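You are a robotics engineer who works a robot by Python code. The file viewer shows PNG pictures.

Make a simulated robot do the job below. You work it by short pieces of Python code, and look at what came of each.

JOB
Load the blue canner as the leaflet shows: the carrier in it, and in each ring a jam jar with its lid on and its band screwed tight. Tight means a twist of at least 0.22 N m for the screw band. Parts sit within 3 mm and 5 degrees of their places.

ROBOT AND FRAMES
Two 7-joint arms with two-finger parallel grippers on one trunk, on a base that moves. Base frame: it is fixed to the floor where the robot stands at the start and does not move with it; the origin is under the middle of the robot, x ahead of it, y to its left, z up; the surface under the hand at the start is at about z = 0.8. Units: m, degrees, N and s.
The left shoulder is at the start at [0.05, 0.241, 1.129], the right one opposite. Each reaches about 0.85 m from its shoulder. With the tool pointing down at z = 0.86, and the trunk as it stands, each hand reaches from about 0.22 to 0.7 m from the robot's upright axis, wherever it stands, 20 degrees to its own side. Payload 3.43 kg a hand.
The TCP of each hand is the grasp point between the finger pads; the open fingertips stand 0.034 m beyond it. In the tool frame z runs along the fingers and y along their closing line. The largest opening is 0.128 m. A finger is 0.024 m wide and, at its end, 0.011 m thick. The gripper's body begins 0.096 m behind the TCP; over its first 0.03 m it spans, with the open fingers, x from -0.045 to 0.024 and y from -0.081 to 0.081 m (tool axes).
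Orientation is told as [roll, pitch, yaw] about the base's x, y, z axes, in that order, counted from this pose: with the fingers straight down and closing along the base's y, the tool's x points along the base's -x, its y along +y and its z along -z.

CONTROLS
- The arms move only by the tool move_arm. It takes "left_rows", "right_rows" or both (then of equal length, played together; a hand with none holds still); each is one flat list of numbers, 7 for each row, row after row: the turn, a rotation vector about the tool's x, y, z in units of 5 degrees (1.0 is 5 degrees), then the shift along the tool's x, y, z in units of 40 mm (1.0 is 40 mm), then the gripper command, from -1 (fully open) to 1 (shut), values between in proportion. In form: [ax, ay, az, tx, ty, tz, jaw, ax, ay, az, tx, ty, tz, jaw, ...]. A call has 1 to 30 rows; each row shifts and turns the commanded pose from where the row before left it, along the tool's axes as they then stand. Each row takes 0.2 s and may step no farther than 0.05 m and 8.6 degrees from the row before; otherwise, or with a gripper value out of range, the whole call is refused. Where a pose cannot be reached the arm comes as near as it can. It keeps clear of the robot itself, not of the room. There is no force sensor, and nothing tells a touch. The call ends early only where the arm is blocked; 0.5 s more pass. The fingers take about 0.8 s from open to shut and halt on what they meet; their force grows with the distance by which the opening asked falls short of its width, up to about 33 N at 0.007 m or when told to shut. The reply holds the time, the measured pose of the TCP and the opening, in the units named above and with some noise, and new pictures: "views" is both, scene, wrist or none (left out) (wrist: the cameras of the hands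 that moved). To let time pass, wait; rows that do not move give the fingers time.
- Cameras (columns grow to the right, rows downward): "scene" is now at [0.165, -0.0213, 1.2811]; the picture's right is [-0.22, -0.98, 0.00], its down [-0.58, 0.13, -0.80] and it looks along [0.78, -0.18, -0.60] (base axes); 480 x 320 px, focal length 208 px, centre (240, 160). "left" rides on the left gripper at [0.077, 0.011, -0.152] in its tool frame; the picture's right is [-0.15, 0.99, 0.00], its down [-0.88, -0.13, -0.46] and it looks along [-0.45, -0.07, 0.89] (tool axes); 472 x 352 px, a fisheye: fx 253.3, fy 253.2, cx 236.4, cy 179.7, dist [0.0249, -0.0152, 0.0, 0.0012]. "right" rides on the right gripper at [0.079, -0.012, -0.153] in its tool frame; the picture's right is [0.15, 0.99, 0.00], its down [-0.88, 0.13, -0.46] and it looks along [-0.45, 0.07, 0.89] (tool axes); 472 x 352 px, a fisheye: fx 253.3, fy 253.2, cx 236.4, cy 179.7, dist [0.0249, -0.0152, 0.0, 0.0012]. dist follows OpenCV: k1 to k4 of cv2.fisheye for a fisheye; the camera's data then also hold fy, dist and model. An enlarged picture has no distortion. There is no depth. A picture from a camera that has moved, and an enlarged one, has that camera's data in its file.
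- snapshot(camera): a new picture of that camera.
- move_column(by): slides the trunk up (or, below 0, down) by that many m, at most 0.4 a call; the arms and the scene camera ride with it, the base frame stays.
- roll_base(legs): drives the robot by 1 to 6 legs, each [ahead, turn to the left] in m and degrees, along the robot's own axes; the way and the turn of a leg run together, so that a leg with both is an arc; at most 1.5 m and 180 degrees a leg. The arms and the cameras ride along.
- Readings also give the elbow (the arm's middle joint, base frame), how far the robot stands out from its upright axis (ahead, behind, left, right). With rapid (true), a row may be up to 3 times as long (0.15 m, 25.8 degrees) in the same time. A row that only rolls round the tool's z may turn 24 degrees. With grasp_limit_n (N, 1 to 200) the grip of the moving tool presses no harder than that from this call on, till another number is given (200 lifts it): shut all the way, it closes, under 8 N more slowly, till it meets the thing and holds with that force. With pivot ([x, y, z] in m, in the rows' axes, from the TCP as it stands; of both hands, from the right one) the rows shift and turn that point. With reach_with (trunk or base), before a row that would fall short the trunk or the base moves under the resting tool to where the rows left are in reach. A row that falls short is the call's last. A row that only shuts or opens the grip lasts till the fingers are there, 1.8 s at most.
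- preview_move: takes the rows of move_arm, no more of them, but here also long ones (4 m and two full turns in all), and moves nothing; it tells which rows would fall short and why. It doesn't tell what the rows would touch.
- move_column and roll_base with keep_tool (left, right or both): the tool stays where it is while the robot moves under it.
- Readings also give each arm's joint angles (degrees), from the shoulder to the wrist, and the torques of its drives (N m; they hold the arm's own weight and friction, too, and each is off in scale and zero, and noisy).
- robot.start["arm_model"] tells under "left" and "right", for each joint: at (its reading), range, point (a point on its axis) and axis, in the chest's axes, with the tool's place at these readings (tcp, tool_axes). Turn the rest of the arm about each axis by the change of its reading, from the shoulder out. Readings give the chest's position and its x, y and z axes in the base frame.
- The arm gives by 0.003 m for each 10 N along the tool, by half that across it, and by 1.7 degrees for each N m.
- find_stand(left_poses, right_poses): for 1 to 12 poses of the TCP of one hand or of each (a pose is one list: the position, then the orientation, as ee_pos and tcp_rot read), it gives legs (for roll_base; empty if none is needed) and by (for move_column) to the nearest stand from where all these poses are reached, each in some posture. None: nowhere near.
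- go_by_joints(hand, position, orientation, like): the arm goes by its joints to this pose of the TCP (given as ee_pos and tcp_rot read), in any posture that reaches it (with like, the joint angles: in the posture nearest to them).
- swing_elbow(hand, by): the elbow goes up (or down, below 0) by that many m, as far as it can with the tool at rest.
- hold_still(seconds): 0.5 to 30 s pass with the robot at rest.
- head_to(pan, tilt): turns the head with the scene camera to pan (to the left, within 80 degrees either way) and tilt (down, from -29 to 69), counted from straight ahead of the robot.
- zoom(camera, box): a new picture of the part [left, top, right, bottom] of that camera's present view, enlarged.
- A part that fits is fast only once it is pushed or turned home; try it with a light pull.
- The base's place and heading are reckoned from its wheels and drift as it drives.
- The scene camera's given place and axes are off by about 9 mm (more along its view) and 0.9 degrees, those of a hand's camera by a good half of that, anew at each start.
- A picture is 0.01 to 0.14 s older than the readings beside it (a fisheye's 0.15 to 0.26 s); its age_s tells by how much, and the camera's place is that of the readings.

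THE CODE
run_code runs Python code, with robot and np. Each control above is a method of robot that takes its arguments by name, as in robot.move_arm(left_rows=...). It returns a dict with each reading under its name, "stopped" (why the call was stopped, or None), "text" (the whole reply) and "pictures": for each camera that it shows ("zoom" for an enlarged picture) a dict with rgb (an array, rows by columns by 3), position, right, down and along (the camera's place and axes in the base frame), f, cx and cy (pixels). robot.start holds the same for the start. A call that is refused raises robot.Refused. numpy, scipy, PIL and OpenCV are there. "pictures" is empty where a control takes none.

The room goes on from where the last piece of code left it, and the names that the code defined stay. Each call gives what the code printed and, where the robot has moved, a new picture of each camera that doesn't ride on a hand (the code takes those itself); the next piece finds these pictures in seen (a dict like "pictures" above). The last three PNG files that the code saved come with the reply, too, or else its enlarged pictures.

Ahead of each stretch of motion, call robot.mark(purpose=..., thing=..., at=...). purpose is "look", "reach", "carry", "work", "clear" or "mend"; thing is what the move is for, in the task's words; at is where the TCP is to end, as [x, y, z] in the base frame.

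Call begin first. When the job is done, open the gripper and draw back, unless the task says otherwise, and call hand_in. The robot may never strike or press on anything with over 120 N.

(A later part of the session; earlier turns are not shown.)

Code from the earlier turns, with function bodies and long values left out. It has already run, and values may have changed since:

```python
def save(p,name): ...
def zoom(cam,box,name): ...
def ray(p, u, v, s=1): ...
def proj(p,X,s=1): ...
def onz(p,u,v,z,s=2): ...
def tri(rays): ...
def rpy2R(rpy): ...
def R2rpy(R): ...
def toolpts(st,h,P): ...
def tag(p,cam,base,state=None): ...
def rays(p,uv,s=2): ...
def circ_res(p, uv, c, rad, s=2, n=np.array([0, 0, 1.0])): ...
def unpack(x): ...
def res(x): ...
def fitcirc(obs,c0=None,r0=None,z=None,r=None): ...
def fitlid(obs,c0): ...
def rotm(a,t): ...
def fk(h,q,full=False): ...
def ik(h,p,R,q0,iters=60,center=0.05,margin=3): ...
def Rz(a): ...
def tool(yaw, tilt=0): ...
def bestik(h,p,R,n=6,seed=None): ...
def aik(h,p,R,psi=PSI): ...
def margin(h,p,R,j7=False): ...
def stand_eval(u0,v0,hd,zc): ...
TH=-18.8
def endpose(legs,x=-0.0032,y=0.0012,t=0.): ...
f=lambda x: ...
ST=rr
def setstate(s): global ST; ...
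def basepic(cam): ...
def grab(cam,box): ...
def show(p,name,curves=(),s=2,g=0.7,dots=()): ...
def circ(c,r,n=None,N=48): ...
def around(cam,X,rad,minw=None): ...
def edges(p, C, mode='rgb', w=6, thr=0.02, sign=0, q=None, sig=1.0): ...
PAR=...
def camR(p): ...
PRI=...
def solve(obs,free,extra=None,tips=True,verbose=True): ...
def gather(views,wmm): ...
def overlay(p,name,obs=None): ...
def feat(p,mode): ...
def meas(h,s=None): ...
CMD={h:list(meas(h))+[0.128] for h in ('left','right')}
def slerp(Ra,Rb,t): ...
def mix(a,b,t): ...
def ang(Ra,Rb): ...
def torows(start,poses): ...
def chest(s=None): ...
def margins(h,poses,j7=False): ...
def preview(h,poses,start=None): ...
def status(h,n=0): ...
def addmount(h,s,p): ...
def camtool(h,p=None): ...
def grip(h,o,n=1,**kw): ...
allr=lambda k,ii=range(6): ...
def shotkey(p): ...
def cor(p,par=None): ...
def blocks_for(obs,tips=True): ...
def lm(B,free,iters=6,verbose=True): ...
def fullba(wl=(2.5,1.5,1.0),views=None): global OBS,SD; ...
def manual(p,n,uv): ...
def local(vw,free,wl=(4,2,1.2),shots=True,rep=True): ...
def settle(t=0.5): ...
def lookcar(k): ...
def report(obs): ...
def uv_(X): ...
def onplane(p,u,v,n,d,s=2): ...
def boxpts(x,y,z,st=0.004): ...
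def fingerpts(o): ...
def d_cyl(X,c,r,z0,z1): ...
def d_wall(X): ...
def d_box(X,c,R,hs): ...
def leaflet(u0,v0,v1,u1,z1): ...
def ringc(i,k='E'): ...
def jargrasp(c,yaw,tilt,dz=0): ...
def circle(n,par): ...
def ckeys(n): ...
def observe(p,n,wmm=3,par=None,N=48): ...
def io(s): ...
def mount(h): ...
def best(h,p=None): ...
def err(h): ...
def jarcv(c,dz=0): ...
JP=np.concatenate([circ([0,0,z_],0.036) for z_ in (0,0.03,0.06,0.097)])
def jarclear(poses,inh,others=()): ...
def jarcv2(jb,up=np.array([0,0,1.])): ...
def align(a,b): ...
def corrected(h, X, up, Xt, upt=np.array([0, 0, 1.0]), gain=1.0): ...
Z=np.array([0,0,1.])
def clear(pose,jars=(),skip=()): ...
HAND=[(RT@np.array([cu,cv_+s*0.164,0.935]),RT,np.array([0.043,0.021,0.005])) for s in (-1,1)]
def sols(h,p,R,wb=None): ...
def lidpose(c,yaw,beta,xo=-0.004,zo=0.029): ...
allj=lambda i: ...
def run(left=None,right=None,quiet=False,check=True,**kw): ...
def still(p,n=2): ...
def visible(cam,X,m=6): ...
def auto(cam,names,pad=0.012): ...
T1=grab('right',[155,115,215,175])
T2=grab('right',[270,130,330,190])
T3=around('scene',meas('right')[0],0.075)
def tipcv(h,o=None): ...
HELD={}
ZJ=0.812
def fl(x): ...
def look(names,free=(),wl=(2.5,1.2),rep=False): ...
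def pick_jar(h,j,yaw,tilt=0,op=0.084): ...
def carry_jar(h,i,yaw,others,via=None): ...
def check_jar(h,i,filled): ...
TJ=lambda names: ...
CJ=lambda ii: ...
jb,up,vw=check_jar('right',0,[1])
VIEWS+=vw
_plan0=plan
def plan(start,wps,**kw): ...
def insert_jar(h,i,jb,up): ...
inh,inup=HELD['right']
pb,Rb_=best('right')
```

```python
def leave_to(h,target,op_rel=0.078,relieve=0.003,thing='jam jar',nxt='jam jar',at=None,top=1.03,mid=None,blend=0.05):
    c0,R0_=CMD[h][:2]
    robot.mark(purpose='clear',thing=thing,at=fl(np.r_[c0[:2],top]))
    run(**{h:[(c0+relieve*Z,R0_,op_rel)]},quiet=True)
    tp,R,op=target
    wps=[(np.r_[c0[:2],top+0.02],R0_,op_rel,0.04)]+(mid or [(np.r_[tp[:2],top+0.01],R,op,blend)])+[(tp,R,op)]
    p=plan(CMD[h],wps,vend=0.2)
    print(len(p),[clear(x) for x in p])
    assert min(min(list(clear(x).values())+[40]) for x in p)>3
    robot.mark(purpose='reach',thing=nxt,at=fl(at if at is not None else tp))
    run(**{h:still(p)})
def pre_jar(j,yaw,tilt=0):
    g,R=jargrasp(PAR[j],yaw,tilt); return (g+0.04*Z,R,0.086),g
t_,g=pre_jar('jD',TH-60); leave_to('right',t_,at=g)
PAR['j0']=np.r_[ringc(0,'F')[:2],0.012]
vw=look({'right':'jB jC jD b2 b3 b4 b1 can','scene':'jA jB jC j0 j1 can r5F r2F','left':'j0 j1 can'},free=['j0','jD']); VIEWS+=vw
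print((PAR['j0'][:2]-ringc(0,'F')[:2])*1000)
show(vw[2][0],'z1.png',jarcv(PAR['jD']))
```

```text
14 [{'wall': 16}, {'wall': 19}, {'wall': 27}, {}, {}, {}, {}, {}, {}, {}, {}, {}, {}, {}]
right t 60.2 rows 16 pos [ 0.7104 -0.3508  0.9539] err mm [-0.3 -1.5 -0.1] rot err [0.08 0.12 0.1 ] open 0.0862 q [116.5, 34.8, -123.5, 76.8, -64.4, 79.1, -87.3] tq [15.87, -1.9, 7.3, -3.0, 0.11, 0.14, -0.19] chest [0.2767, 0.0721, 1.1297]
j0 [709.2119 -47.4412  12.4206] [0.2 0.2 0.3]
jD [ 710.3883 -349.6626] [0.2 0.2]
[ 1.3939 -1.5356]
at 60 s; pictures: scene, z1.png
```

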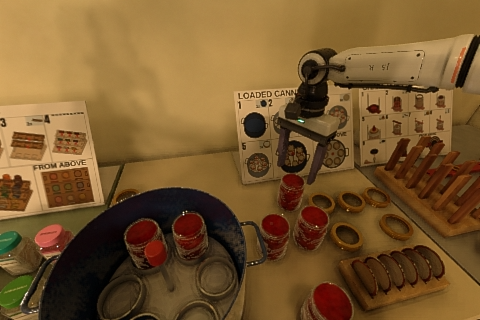

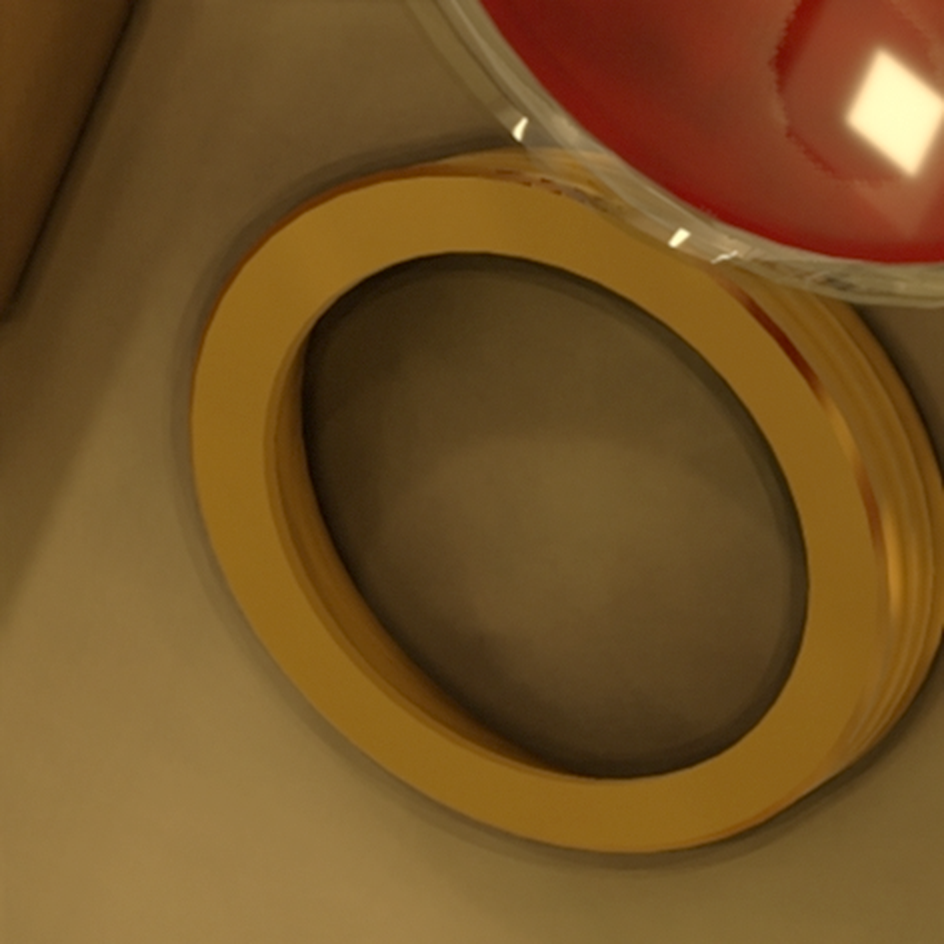

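```python
def pick_jar(h,j,yaw,tilt=0):
    g,R=jargrasp(PAR[j],yaw,tilt); e,eR=err(h)
    robot.mark(purpose='reach',thing='jam jar',at=fl(g))
    run(**{h:plan(CMD[h],[(g-0.7*e,R,CMD[h][2])],v=0.03)})
    grip(h,0); assert 0.058<ST[h+'_opening']<0.07
    settle()
    k=j+'g'; PAR[k]=PAR[j].copy(); vw=auto(h,k); local(vw,[k],wl=(2.5,1.2),shots=False,rep=False)
    pb,Rb_=best(h); inh,inup=Rb_.T@(np.r_[PAR[k],0.8]-pb),Rb_.T@Z; print('in hand',inh,inup)
    HELD[h]=(inh*[1,0.4,1],inup*[1,0.4,1]); show(vw[0][0],'z1.png',jarcv(PAR[k]))
for yaw in [-60,-75,-90]:
    g2,R=jargrasp(ringc(2,'F'),TH+yaw,0,0.012); print(yaw,[sols('right',g2+dz*Z,R,1) for dz in (0,0.171)])
g,R=jargrasp(PAR['jD'],TH-60,0); g2,R2_=jargrasp(ringc(2,'F'),TH-70,0,0.012)
pp=plan(CMD['right'],[(g,R,0.086),(g+0.183*Z,R,0,0.04),(g2+0.171*Z,R2_,0,0.02),(g2,R2_,0)]); print(preview('right',pp))
```

```text
-60 [(6, array([ 97, -17, -91,  72, -83,  89, -31])), (3, array([123, -19, -90,  58, -57,  97, -41]))]
-75 [(6, array([ 97, -17, -91,  72, -83,  89, -16])), (3, array([123, -19, -90,  58, -57,  97, -26]))]
-90 [(6, array([ 97, -17, -91,  72, -83,  89,  -1])), (3, array([123, -19, -90,  58, -57,  97, -11]))]
right hand would fall short: row 18 (row 18: the arm would meet the robot's body; short by 0.02 m and 0.0 degrees; no clear posture reaches the last pose from here; it does with the tool turned by [10.0, 11.0, 0.0] degrees about the base axes; with reach_with the robot looks for a place from which the rows are in reach)
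at 60 s; pictures: scene
```

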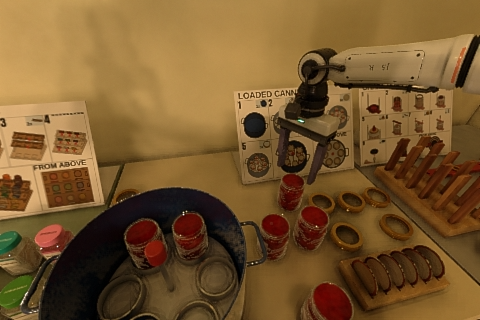

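```python
def jargrasp(c,yaw,tilt,dz=0):
    R=tool(yaw,tilt); f=Rz(yaw)[:,0]*np.sign(tilt); t=np.radians(abs(tilt))
    if tilt==0: tip=np.r_[c[:2],0.880+dz]
    else: tip=np.r_[c[:2],0.8785+dz]-(0.004 if abs(tilt)>22 else 0.008)*f+0.0115*(np.cos(t)*f+[0,0,np.sin(t)])
    return tip-0.034*R[:,2],R
for i,yaw,tilt in [(2,-85,-12),(2,-85,-18),(3,-55,0),(3,-50,-12),(1,10,0),(4,-135,12),(5,-80,0)]:
    g,R=jargrasp(PAR['jD'],TH-60,tilt); g2,R2_=jargrasp(ringc(i,'F'),TH+yaw,tilt,0.012)
    pp=plan(CMD['right'],[(g,R,0.086),(g+0.183*Z,R,0,0.04),(g2+0.171*Z,R2_,0,0.02),(g2,R2_,0)]); print(i,yaw,tilt,preview('right',pp),clear((g2,R2_,0.078),allj(i)))
```

```text
2 -85 -12 every row is in reach {'wall': 25, 'j0': 6, 'j1': 8, 'handle': 38}
2 -85 -18 every row is in reach {'wall': 26, 'knob': 36, 'j0': 5, 'j1': 6}
3 -55 0 every row is in reach {'wall': 8, 'j0': 28, 'j1': 5}
3 -50 -12 every row is in reach {'wall': 16, 'j0': 21, 'j1': 4}
1 10 0 every row is in reach {'wall': 11, 'j0': 23, 'j1': 5}
4 -135 12 every row is in reach {'wall': 19, 'j0': 4, 'j1': 15}
5 -80 0 every row is in reach {'wall': 18, 'j0': 5, 'j1': 14, 'handle': 28}
at 60 s; pictures: scene
```

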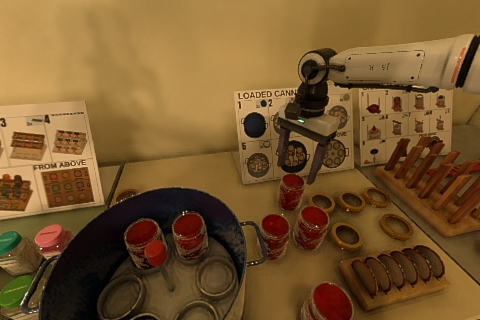

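```python
pick_jar('right','jD',TH-60)
carry_jar('right',3,TH-50,TJ('jA jB jC')+CJ([0,1]))
jb,up,vw=check_jar('right',3,[0,1]); VIEWS+=vw
```

```text
right t 61.2 rows 3 pos [ 0.7105 -0.3494  0.9127] err mm [ 0.6 -0.7 -1.7] rot err [0.08 0.12 0.1 ] open 0.0862 q [112.7, 35.1, -124.2, 78.4, -66.8, 74.8, -85.9] tq [15.52, -1.69, 6.75, -3.69, 0.06, 0.03, -0.21] chest [0.2767, 0.072, 1.1297]
right t 62.4 rows 1 pos [ 0.7106 -0.3495  0.9131] err mm [ 0.7 -0.8 -1.3] rot err [0.08 0.12 0.  ] open 0.064 q [112.7, 35.1, -124.2, 78.3, -66.8, 74.8, -85.9] tq [15.62, -2.6, 7.28, -3.42, 0.05, 0.12, -0.19] chest [0.2767, 0.0721, 1.1297]
jDg [ 710.0679 -349.8357] [0.1 0.1]
in hand [-0.0013 -0.0001  0.1143] [ 0.0039 -0.0002 -1.    ]
22 [50, 49, 48, 49, 72, 89, 87, 65, 41, 23, 23, 23, 21, 13, 13, 28, 18, 18, 18, 18, 18, 18] {'wall': 18}
right t 67.8 rows 24 pos [0.5848 0.0949 0.9578] err mm [ 0.9  2.  -0.6] rot err [ 0.07 -0.19 -0.2 ] open 0.064 q [129.7, -13.0, -107.8, 96.5, -50.3, 63.9, -36.6] tq [11.43, 10.1, 7.36, -5.92, 0.07, 0.04, -0.17] chest [0.2769, 0.0721, 1.1296]
jar base [0.5863 0.0935 0.8448] off ring mm [ 2.1189  1.4219 10.744 ] up [-0.0059 -0.0001  1.    ]
at 68 s; pictures: scene, z1.png, z2.png
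```

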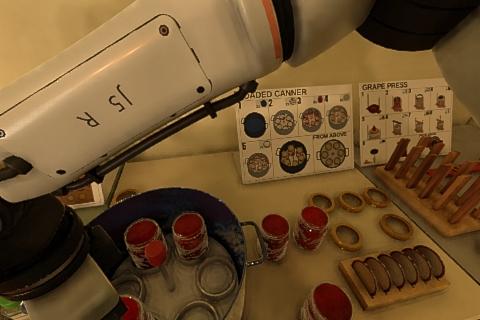

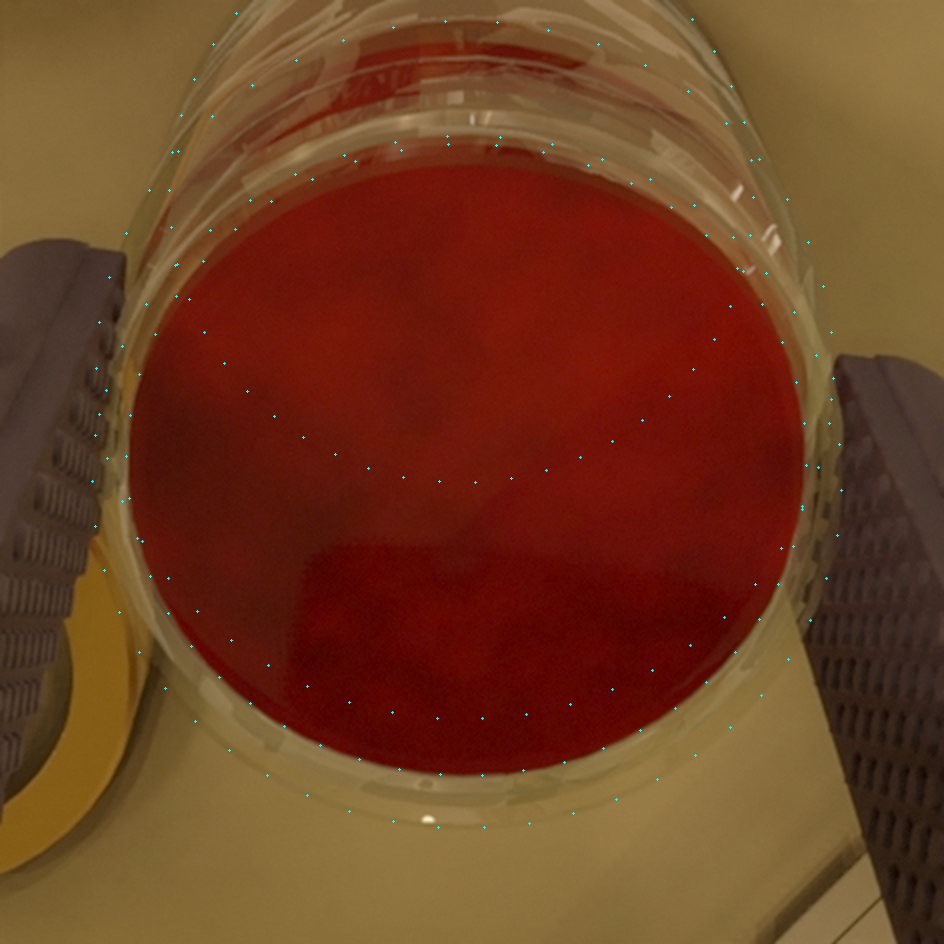

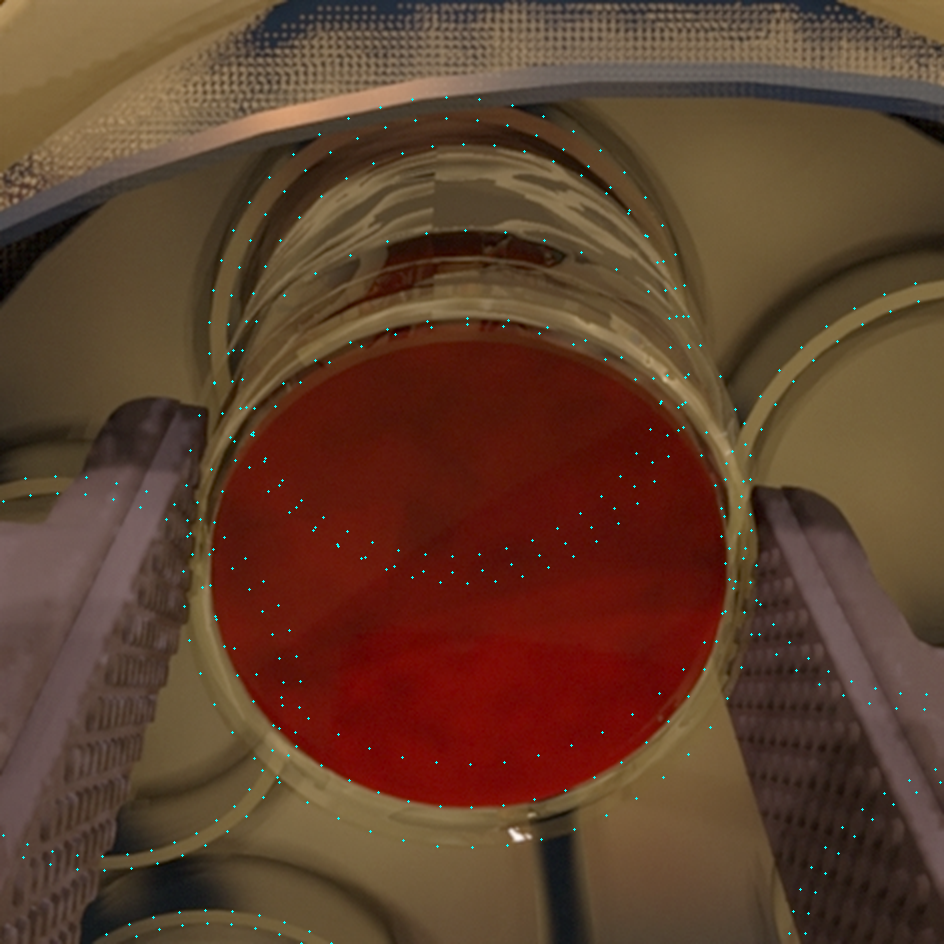

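```python
def insert_jar(h,i,jb,up):
    rc_=ringc(i,'F'); pt,Rt=corrected(h,jb,up,np.r_[rc_[:2],0.84],gain=0.6); e0=meas(h)[0]-CMD[h][0]
    run(**{h:[(pt,Rt,0),(pt-0.005*Z,Rt,0),(pt-0.010*Z,Rt,0),(pt-0.015*Z,Rt,0)]})
    e=meas(h)[0]-CMD[h][0]; assert e[2]-e0[2]<0.004, 'jar rests on the ring'
    zb=(meas(h)[0]+meas(h)[1]@HELD[h][0])[2]; d=zb-ZJ+0.0008; c=CMD[h][0]
    run(**{h:[(c-0.5*d*Z,Rt,0),(c-0.85*d*Z,Rt,0),(c-d*Z,Rt,0)]})
    pb,Rb_=meas(h); b=pb+Rb_@HELD[h][0]; print('jar base',b); assert b[2]<0.8145
insert_jar('right',3,jb,up)
t_,g=pre_jar('jB',TH-75,-13); leave_to('right',t_,at=g,relieve=0.002)
PAR['j3']=np.r_[ringc(3,'F')[:2],0.012]
vw=look({'right':'jB jC jA b2 b3 b4 b1 can','scene':'jA jC j0 j1 j3 can r5F r2F','left':'j0 j1 j3 can'},free=['j3','jB']); VIEWS+=vw
print((PAR['j3'][:2]-ringc(3,'F')[:2])*1000)
show(vw[0][0],'z1.png',jarcv(PAR['jB']))
```

```text
right t 69.0 rows 4 pos [0.5851 0.0919 0.937 ] err mm [ 2.9  0.4 -1.5] rot err [-0.01  0.11 -0.3 ] open 0.064 q [127.9, -13.5, -109.9, 97.5, -51.9, 61.5, -35.9] tq [11.1, 8.85, 6.94, -6.0, 0.09, 0.12, -0.25] chest [0.2769, 0.0721, 1.1296]
right t 69.9 rows 3 pos [0.5825 0.0925 0.9258] err mm [ 0.3  1.  -1.2] rot err [-0.01  0.11 -0.3 ] open 0.064 q [124.9, -13.5, -109.3, 97.7, -55.4, 62.2, -33.8] tq [11.42, 7.77, 7.36, -5.73, 0.1, -0.03, -0.14] chest [0.2773, 0.0712, 1.1275]
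jar base [0.5823 0.0913 0.8115]
16 [{'wall': 12}, {'wall': 17}, {'wall': 30}, {}, {}, {}, {}, {}, {}, {}, {}, {}, {}, {}, {}, {}]
right t 74.8 rows 18 pos [ 0.593  -0.3136  0.9526] err mm [-1.   0.3 -1.6] rot err [ 0.1  -0.01 -0.  ] open 0.0859 q [121.2, 59.0, -119.9, 106.2, -63.9, 77.8, -65.0] tq [10.79, -5.63, 7.92, -1.78, 0.29, -0.18, -0.27] chest [0.2774, 0.0709, 1.1303]
j3 [586.4574  92.9458  15.9063] [2.  2.4 2.9]
jB [ 593.5268 -310.3356] [0.1 0.1]
[2.2967 0.8603]
at 75 s; pictures: scene, z1.png
```

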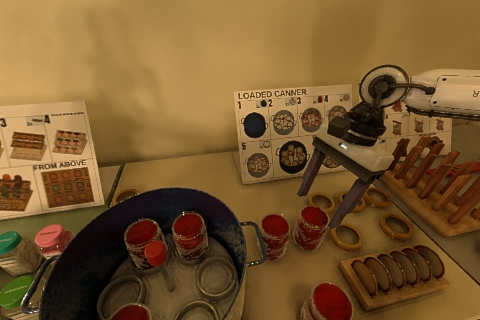

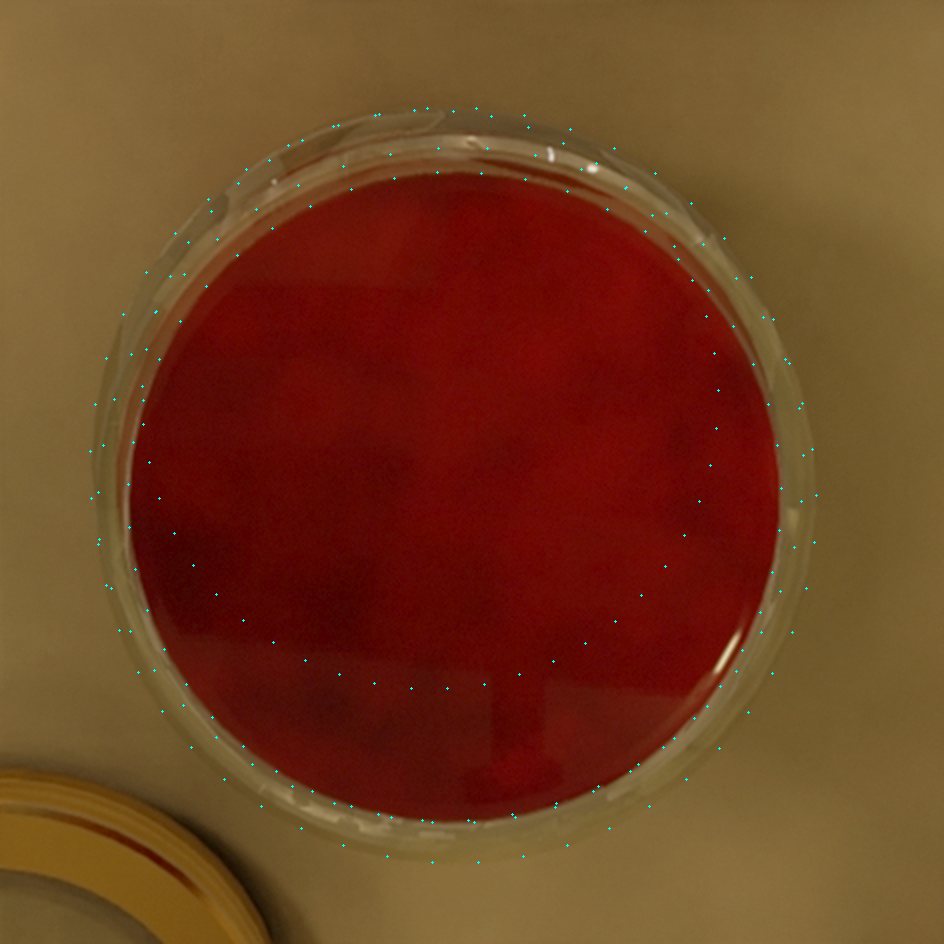

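```python
for i in range(6): PRI['j%d'%i]=(np.r_[ringc(i,'F')[:2],0.0122],np.array([0.003,0.003,0.0004]))
PAR['j3']=np.r_[ringc(3,'F')[:2],0.0122]
pick_jar('right','jB',TH-75,-13)
carry_jar('right',2,TH-88,TJ('jA jC')+CJ([0,1,3]))
jb,up,vw=check_jar('right',2,[0,1,3]); VIEWS+=vw
```

```text
right t 75.8 rows 3 pos [ 0.5941 -0.3134  0.9153] err mm [0.1 1.3 0.1] rot err [0.11 0.09 0.02] open 0.0859 q [116.6, 58.9, -121.0, 106.9, -67.2, 73.1, -65.0] tq [11.85, -3.87, 7.8, -1.19, 0.19, -0.09, -0.17] chest [0.2775, 0.0708, 1.1301]
right t 77.0 rows 1 pos [ 0.5937 -0.3134  0.9154] err mm [-0.3  1.3  0.2] rot err [ 0.1  -0.01 -0.  ] open 0.0634 q [116.6, 59.1, -121.0, 107.0, -67.3, 73.1, -64.9] tq [11.29, -4.99, 8.17, -1.93, 0.18, -0.07, -0.18] chest [0.2775, 0.0709, 1.1301]
jBg [ 594.0789 -310.4871] [0.1 0.1]
in hand [-0.0238 -0.0003  0.1139] [ 0.2239  0.0014 -0.9746]
21 [27, 26, 23, 27, 60, 82, 52, 37, 21, 21, 27, 12, 12, 11, 23, 18, 15, 15, 15, 18, 15] {'wall': 28, 'j3': 23, 'j4': 22, 'handle': 32}
right t 82.2 rows 23 pos [0.6734 0.1097 0.9595] err mm [-0.7  0.8 -0.9] rot err [-0.04  0.22 -0.06] open 0.0634 q [123.6, -11.1, -113.1, 84.8, -48.2, 55.4, -12.6] tq [14.0, 8.33, 8.08, -6.54, 0.15, -0.41, -0.18] chest [0.2777, 0.0709, 1.1299]
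jar base [0.6744 0.1119 0.8442] off ring mm [-0.4142  0.789  10.1023] up [0.0044 0.001  1.    ]
at 82 s; pictures: scene, z1.png, z2.png, z3.png
```

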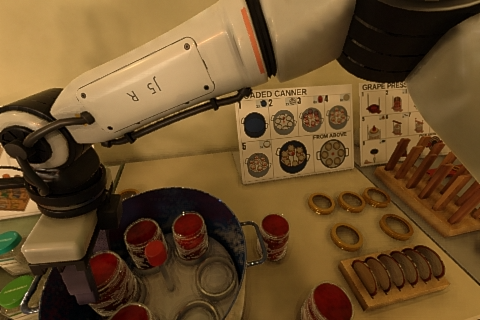

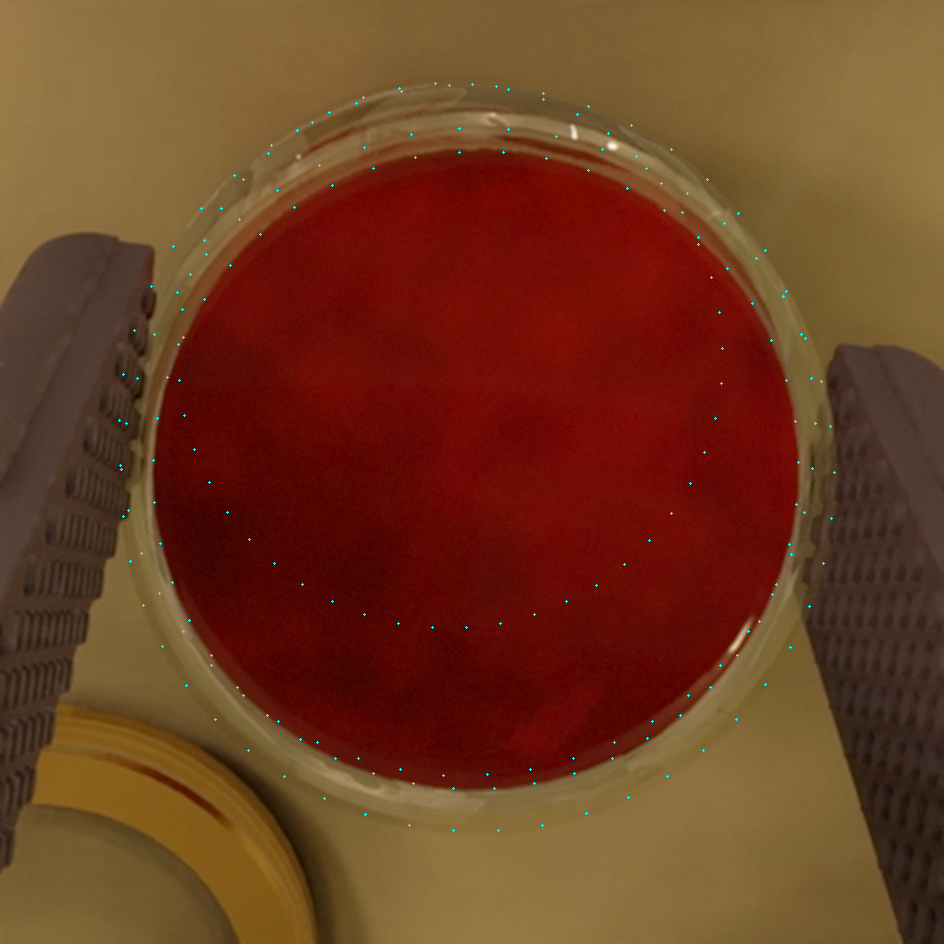

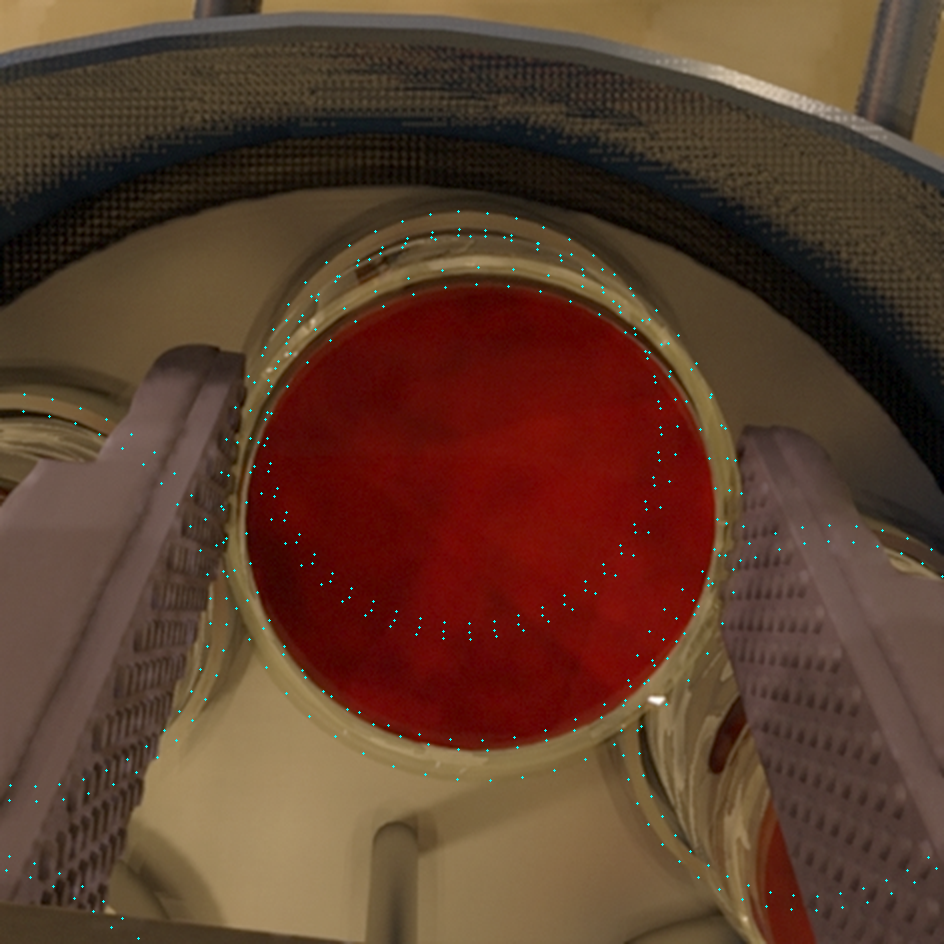

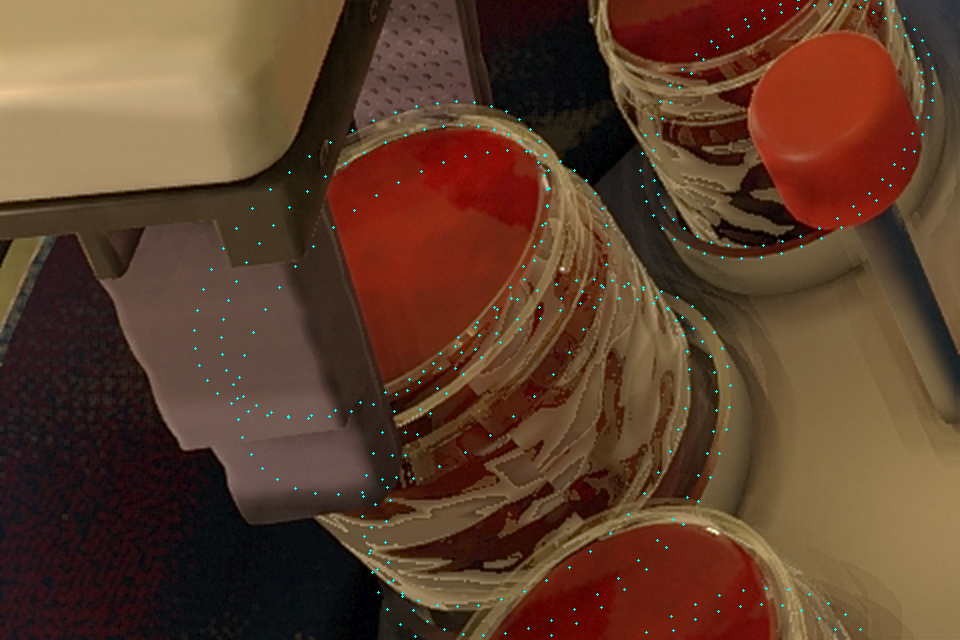

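```python
insert_jar('right',2,jb,up)
t_,g=pre_jar('jC',TH-85,0); leave_to('right',t_,at=g,relieve=0.001)
PAR['j2']=np.r_[ringc(2,'F')[:2],0.0122]
vw=look({'right':'jC jA b2 b3 b4 b1 can','scene':'jA j0 j1 j2 j3 can r5F','left':'j0 j1 j2 j3 can'},free=['j2','j3','jC']); VIEWS+=vw
print([(PAR['j%d'%i][:2]-ringc(i,'F')[:2])*1000 for i in range(4)])
show(vw[0][0],'z1.png',jarcv(PAR['jC']))
```

```text
right t 83.4 rows 4 pos [0.6713 0.1084 0.9404] err mm [-2.9  0.4 -0.8] rot err [-0.14  0.49 -0.03] open 0.0634 q [122.1, -11.7, -114.6, 85.5, -49.5, 53.3, -12.0] tq [13.84, 9.06, 8.11, -6.58, 0.09, -0.4, -0.17] chest [0.2778, 0.071, 1.1299]
right t 84.3 rows 3 pos [0.6753 0.1083 0.9295] err mm [1.1 0.3 1.2] rot err [-0.07  0.37 -0.06] open 0.0634 q [121.0, -11.9, -115.8, 85.7, -50.5, 51.9, -11.8] tq [13.6, 7.52, 8.04, -5.84, 0.14, -0.54, -0.14] chest [0.2778, 0.0709, 1.1299]
jar base [0.6755 0.1106 0.8132]
14 [{'wall': 26, 'handle': 35}, {'wall': 26, 'handle': 34}, {'wall': 39}, {}, {}, {}, {}, {}, {}, {}, {}, {}, {}, {}]
right t 88.4 rows 16 pos [ 0.6196 -0.216   0.9546] err mm [-1.5 -1.   0.6] rot err [-0.07  0.12 -0.1 ] open 0.0859 q [128.9, 33.5, -126.5, 110.1, -62.8, 69.5, -34.0] tq [12.83, -1.1, 7.07, -3.3, 0.01, 0.03, -0.11] chest [0.2775, 0.0709, 1.1301]
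j2 [675.9677 110.1045  12.4694] [0.2 0.2 0.2]
j3 [584.0562  89.893   12.2534] [0.4 0.4 0.4]
jC [ 620.4883 -215.2788] [0.3 0.3]
[array([ 1.3939, -1.5356]), array([ 2.0962, -0.6553]), array([ 1.1408, -1.0284]), array([-0.1045, -2.1925])]
at 88 s; pictures: scene, z1.png
```

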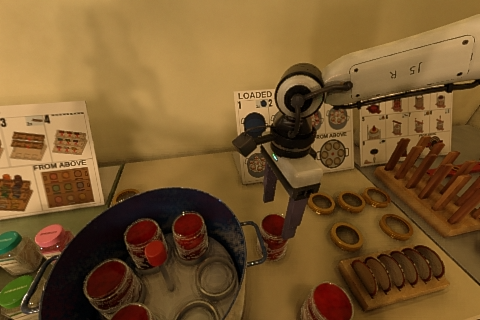

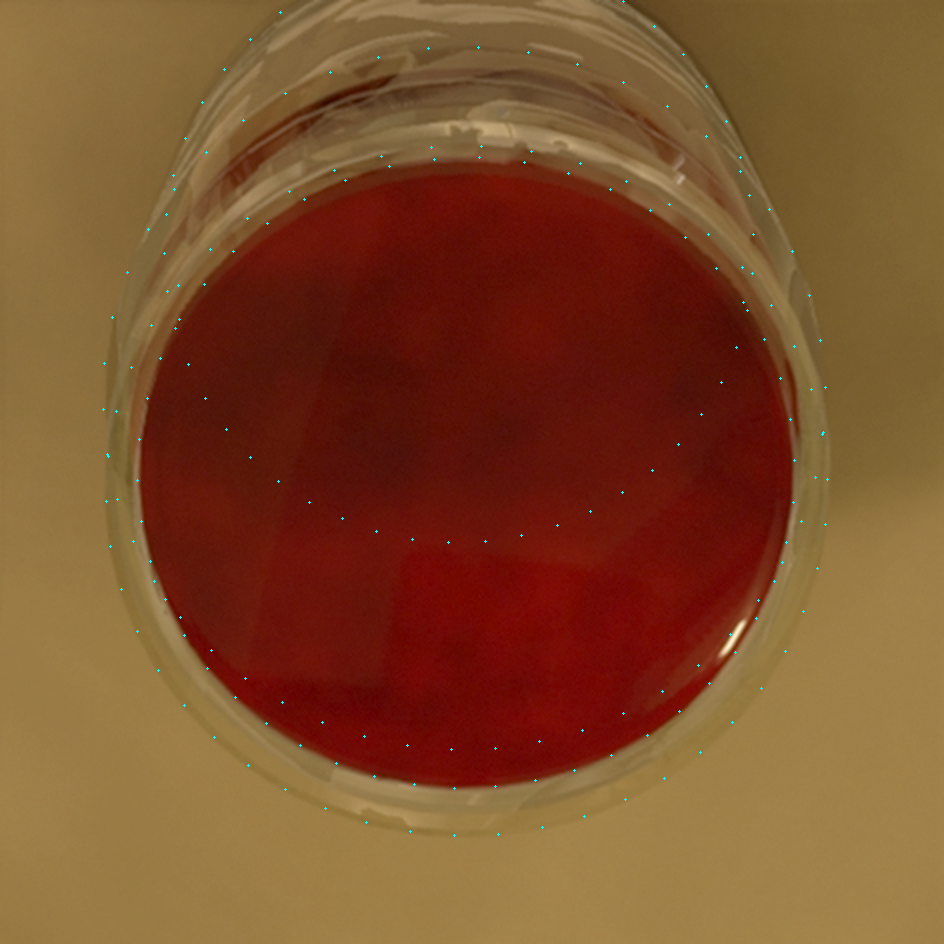

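```python
pick_jar('right','jC',TH-85,0)
carry_jar('right',5,TH-88,TJ('jA')+CJ([0,1,2,3]),via=np.zeros(3))
jb,up,vw=check_jar('right',5,[0,1,2,3]); VIEWS+=vw
```

```text
right t 89.5 rows 3 pos [ 0.6216 -0.2128  0.9123] err mm [ 0.2  2.  -0.4] rot err [ 0.   0.  -0.1] open 0.0859 q [122.9, 33.3, -126.4, 111.0, -68.8, 66.3, -30.8] tq [12.39, -0.89, 6.63, -2.57, 0.03, -0.01, -0.24] chest [0.2775, 0.0712, 1.1284]
right t 90.7 rows 1 pos [ 0.6217 -0.213   0.9121] err mm [ 0.3  1.8 -0.6] rot err [ 0.02  0.1  -0.1 ] open 0.0646 q [122.9, 33.3, -126.4, 111.0, -68.8, 66.3, -30.9] tq [12.81, -1.43, 6.95, -3.03, 0.12, 0.04, -0.19] chest [0.2775, 0.0711, 1.1284]
jCg [ 619.8615 -215.6421] [0.1 0.1]
in hand [-0.0022 -0.0003  0.113 ] [-0.0001  0.0002 -1.    ]
15 [24, 16, 16, 16, 18, 38, 22, 22, 21, 16, 14, 14, 13, 16, 13] {'wall': 31, 'j1': 18, 'handle': 38}
right t 94.8 rows 17 pos [ 0.616  -0.0601  0.9565] err mm [-1.9  2.7 -0.6] rot err [ 0.1  -0.03  0.1 ] open 0.0646 q [129.0, 10.3, -118.4, 107.5, -55.5, 63.4, -13.4] tq [13.72, 4.66, 7.68, -5.88, 0.17, 0.15, -0.21] chest [0.2773, 0.0712, 1.1286]
jar base [ 0.6171 -0.0615  0.8428] off ring mm [-0.0577  3.4818  8.6857] up [-0.0003 -0.0048  1.    ]
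at 95 s; pictures: scene, z1.png, z2.png, z3.png
```

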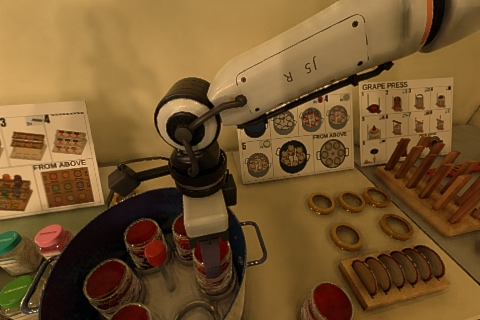

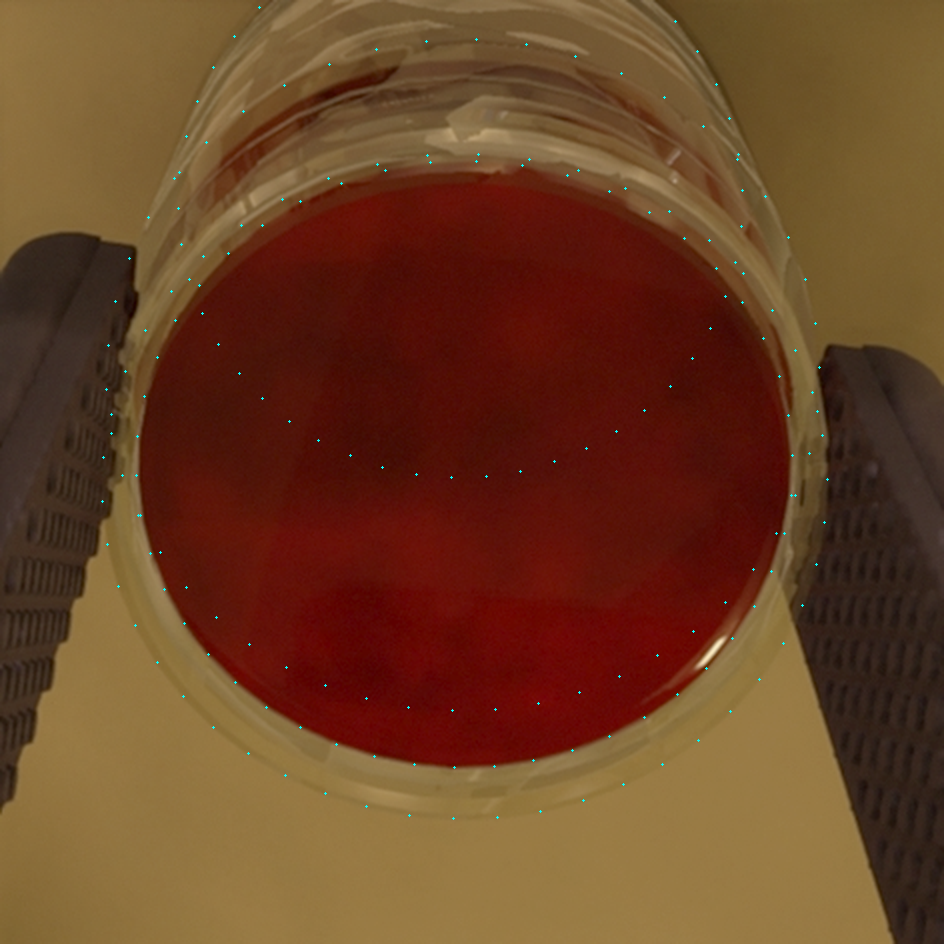

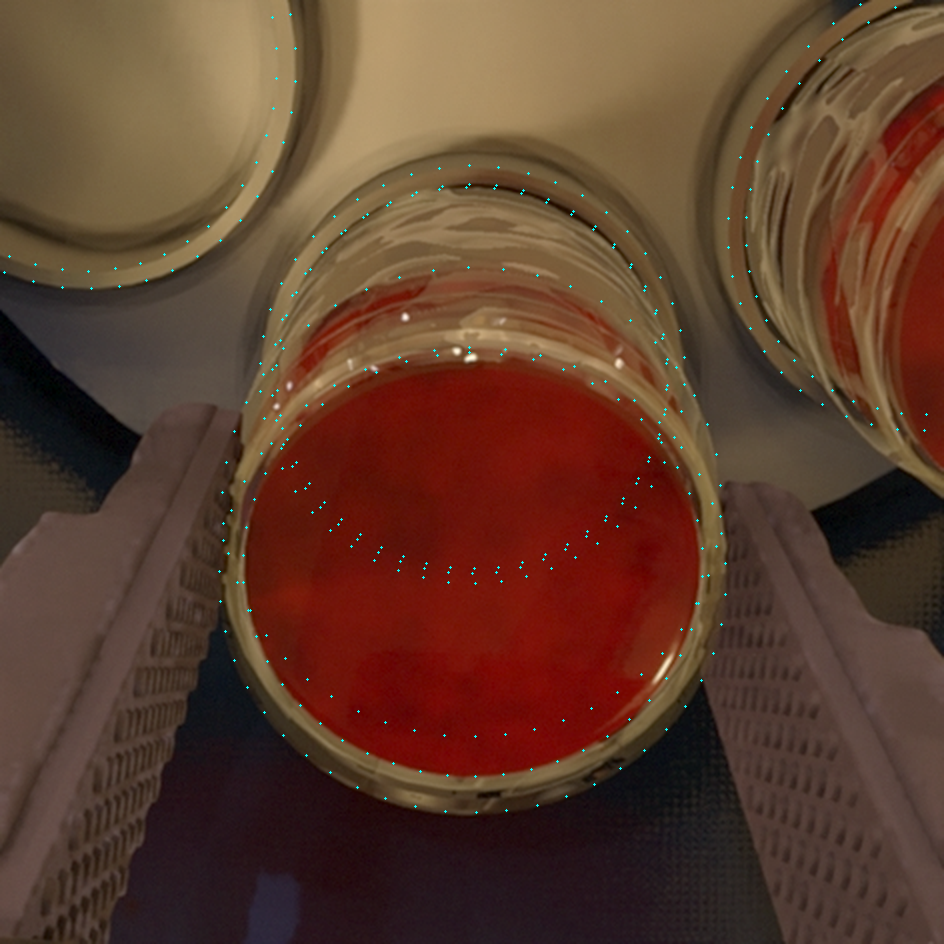

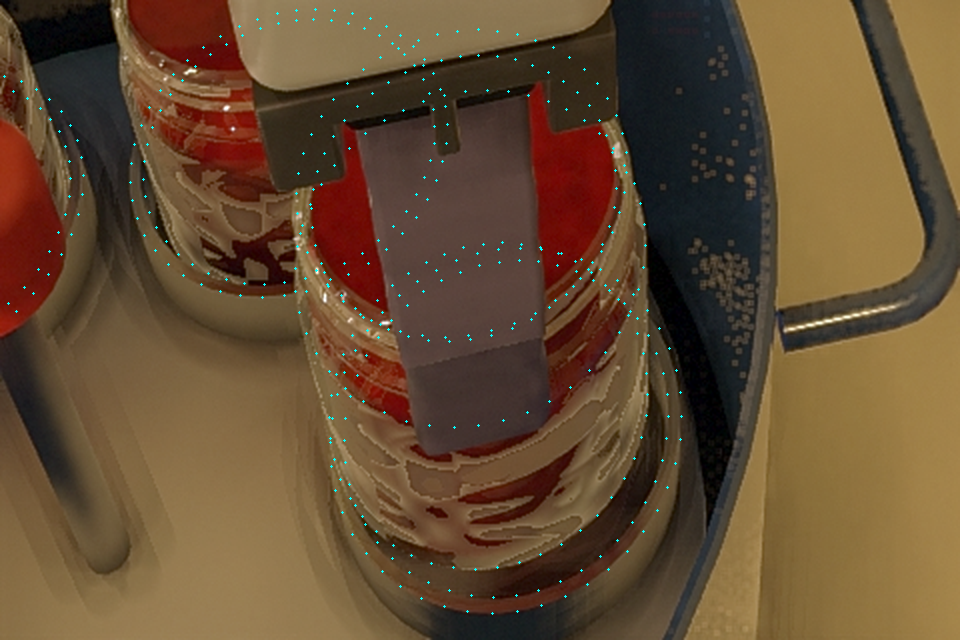

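```python
insert_jar('right',5,jb,up)
c0,R0_=CMD['right'][:2]
for yaw,tilt in [(-125,12),(-135,16),(-145,20)]:
    g,R=jargrasp(PAR['jA'],TH+yaw,tilt); g2,R2_=jargrasp(ringc(4,'F'),TH-145,tilt,0.012)
    pp=plan(CMD['right'],[(c0+0.12*Z,R0_,0.08,0.04),(g+0.12*Z,R,0.086,0.04),(g,R,0.086),(g+0.183*Z,R,0,0.04),(g2+0.171*Z,R2_,0,0.02),(g2,R2_,0)]); print(yaw,tilt,sols('right',g,R,1),preview('right',pp),clear((g2,R2_,0.078),allj(4)))
```

```text
right t 96.0 rows 4 pos [ 0.6177 -0.0655  0.9381] err mm [-0.3  0.5 -1.2] rot err [ 0.1   0.12 -0.  ] open 0.0646 q [127.4, 10.0, -120.0, 108.1, -57.4, 61.7, -12.8] tq [13.79, 4.37, 7.01, -4.74, -0.06, 0.21, -0.13] chest [0.2775, 0.0713, 1.1286]
right t 96.8 rows 3 pos [ 0.6178 -0.0655  0.9264] err mm [-0.2  0.5  1. ] rot err [ 0.19  0.09 -0.  ] open 0.0646 q [126.2, 9.5, -121.1, 108.5, -58.9, 60.0, -12.0] tq [13.21, 4.3, 6.4, -5.35, -0.1, 0.44, -0.24] chest [0.2773, 0.0714, 1.1286]
jar base [ 0.6169 -0.0675  0.8134]
-125 12 (5, array([ 142,   29, -140,  139,  -61,   60,   22])) every row is in reach {'wall': 25, 'j0': 6, 'j1': 8}
-135 16 (9, array([ 137,   30, -136,  134,  -59,   66,   30])) every row is in reach {'wall': 25, 'j0': 5, 'j1': 7}
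-145 20 (14, array([ 128,   34, -130,  130,  -59,   75,   39])) every row is in reach {'wall': 26, 'j0': 4, 'j1': 5}
at 97 s; pictures: scene
```

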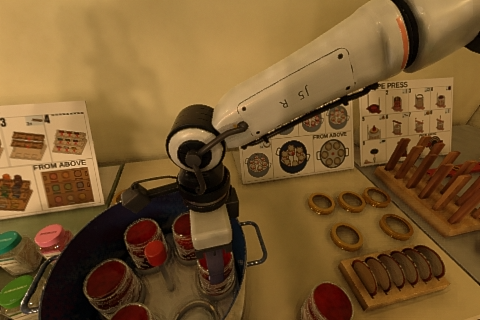

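```python
t_,g=pre_jar('jA',TH-140,17); leave_to('right',t_,at=g,relieve=0.001)
PAR['j5']=np.r_[ringc(5,'F')[:2],0.0122]
vw=look({'right':'jA b2 b3 b4 b1 can','scene':'j0 j1 j2 j3 j5 can b1 b2 b3 b4 b5','left':'j0 j1 j2 j3 j5 can'},free=['j5','jA']); VIEWS+=vw
print([(PAR['j%d'%i][:2]-ringc(i,'F')[:2])*1000 for i in (0,1,2,3,5)])
show(vw[0][0],'z1.png',jarcv(PAR['jA'])); show(basepic('right'),'z2.png')
```

```text
14 [{'wall': 24, 'handle': 35}, {'wall': 26, 'handle': 35}, {'wall': 33}, {}, {}, {}, {}, {}, {}, {}, {}, {}, {}, {}]
right t 100.8 rows 16 pos [ 0.4592 -0.1994  0.9539] err mm [-2.3  1.  -0.5] rot err [0.3  0.01 0.01] open 0.0864 q [136.6, 36.7, -127.7, 132.3, -54.3, 77.1, 33.3] tq [9.55, -1.96, 4.83, -2.79, 0.12, 0.27, -0.2] chest [0.2761, 0.0718, 1.1276]
j5 [617.9569 -66.9196  12.1969] [0.2 0.2 0.3]
jA [ 454.3151 -203.5473] [0.3 0.2]
[array([ 1.3939, -1.5356]), array([ 2.0962, -0.6553]), array([ 1.1408, -1.0284]), array([-0.1045, -2.1925]), array([ 0.8051, -1.9666])]
at 101 s; pictures: scene, z1.png, z2.png
```

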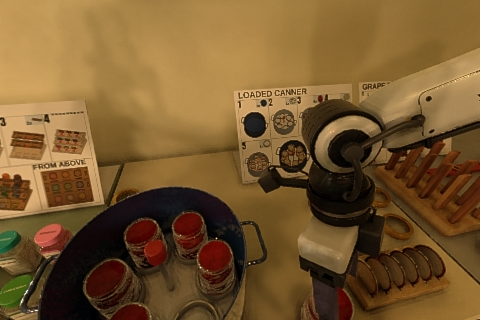

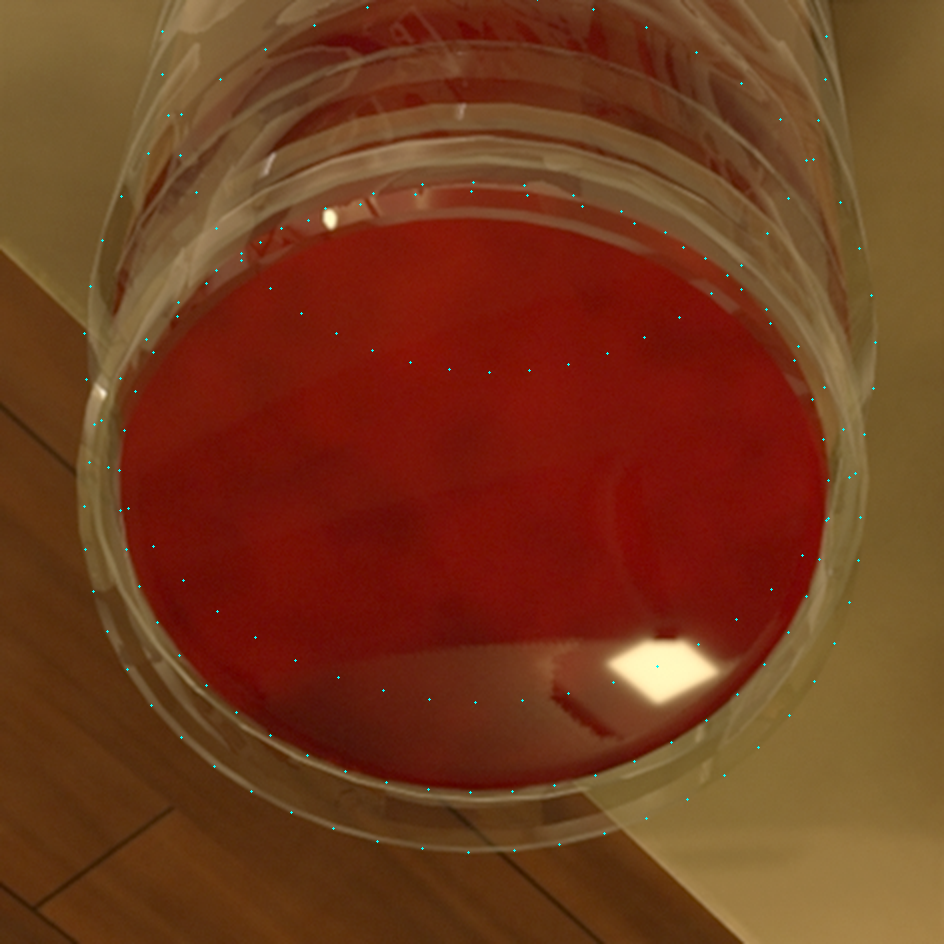

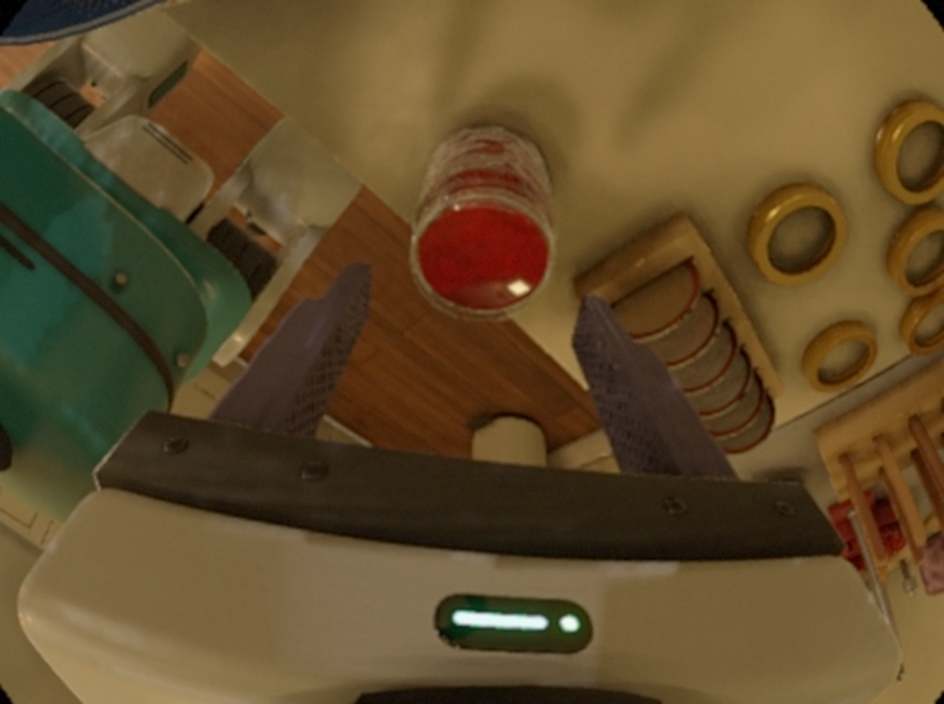

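```python
M1=grab('right',[300,105,400,232])
pick_jar('right','jA',TH-140,17)
carry_jar('right',4,TH-147,CJ([0,1,2,3,5]),via=np.zeros(3))
jb,up,vw=check_jar('right',4,[0,1,2,3,5]); VIEWS+=vw
```

```text
right t 101.8 rows 3 pos [ 0.4594 -0.2013  0.914 ] err mm [-2.5  0.7  0.1] rot err [0.3  0.01 0.01] open 0.0864 q [127.8, 37.3, -127.8, 133.1, -63.4, 74.6, 37.4] tq [9.51, -1.84, 4.85, -1.64, 0.14, 0.27, -0.11] chest [0.2778, 0.0706, 1.1292]
right t 103.0 rows 1 pos [ 0.4598 -0.2012  0.9129] err mm [-2.1  0.8 -1. ] rot err [-0.07  0.19 -0.1 ] open 0.0639 q [127.7, 36.7, -127.8, 133.1, -63.3, 74.7, 37.8] tq [9.89, -2.16, 5.52, -2.07, 0.13, 0.43, -0.16] chest [0.2778, 0.0707, 1.1291]
jAg [ 453.5347 -203.8952] [0.1 0.1]
in hand [ 0.027  -0.0002  0.1106] [-0.2941  0.0008 -0.9558]
16 [77, 75, 75, 76, 75, 61, 41, 23, 23, 23, 17, 17, 17, 17, 17, 17] {'wall': 30, 'j3': 21, 'j4': 19}
right t 107.2 rows 18 pos [0.5627 0.0043 0.9578] err mm [ 0.9 -1.4  0. ] rot err [-0.05  0.19 -0.2 ] open 0.0639 q [128.2, -4.6, -116.4, 96.9, -37.0, 74.2, 44.0] tq [12.58, 6.44, 6.89, -5.4, 0.38, 0.58, -0.1] chest [0.2775, 0.0709, 1.1285]
jar base [0.5574 0.0029 0.8448] off ring mm [ 2.0383 -1.1054 10.7058] up [-0.     -0.0012  1.    ]
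at 107 s; pictures: scene, z1.png, z2.png
```

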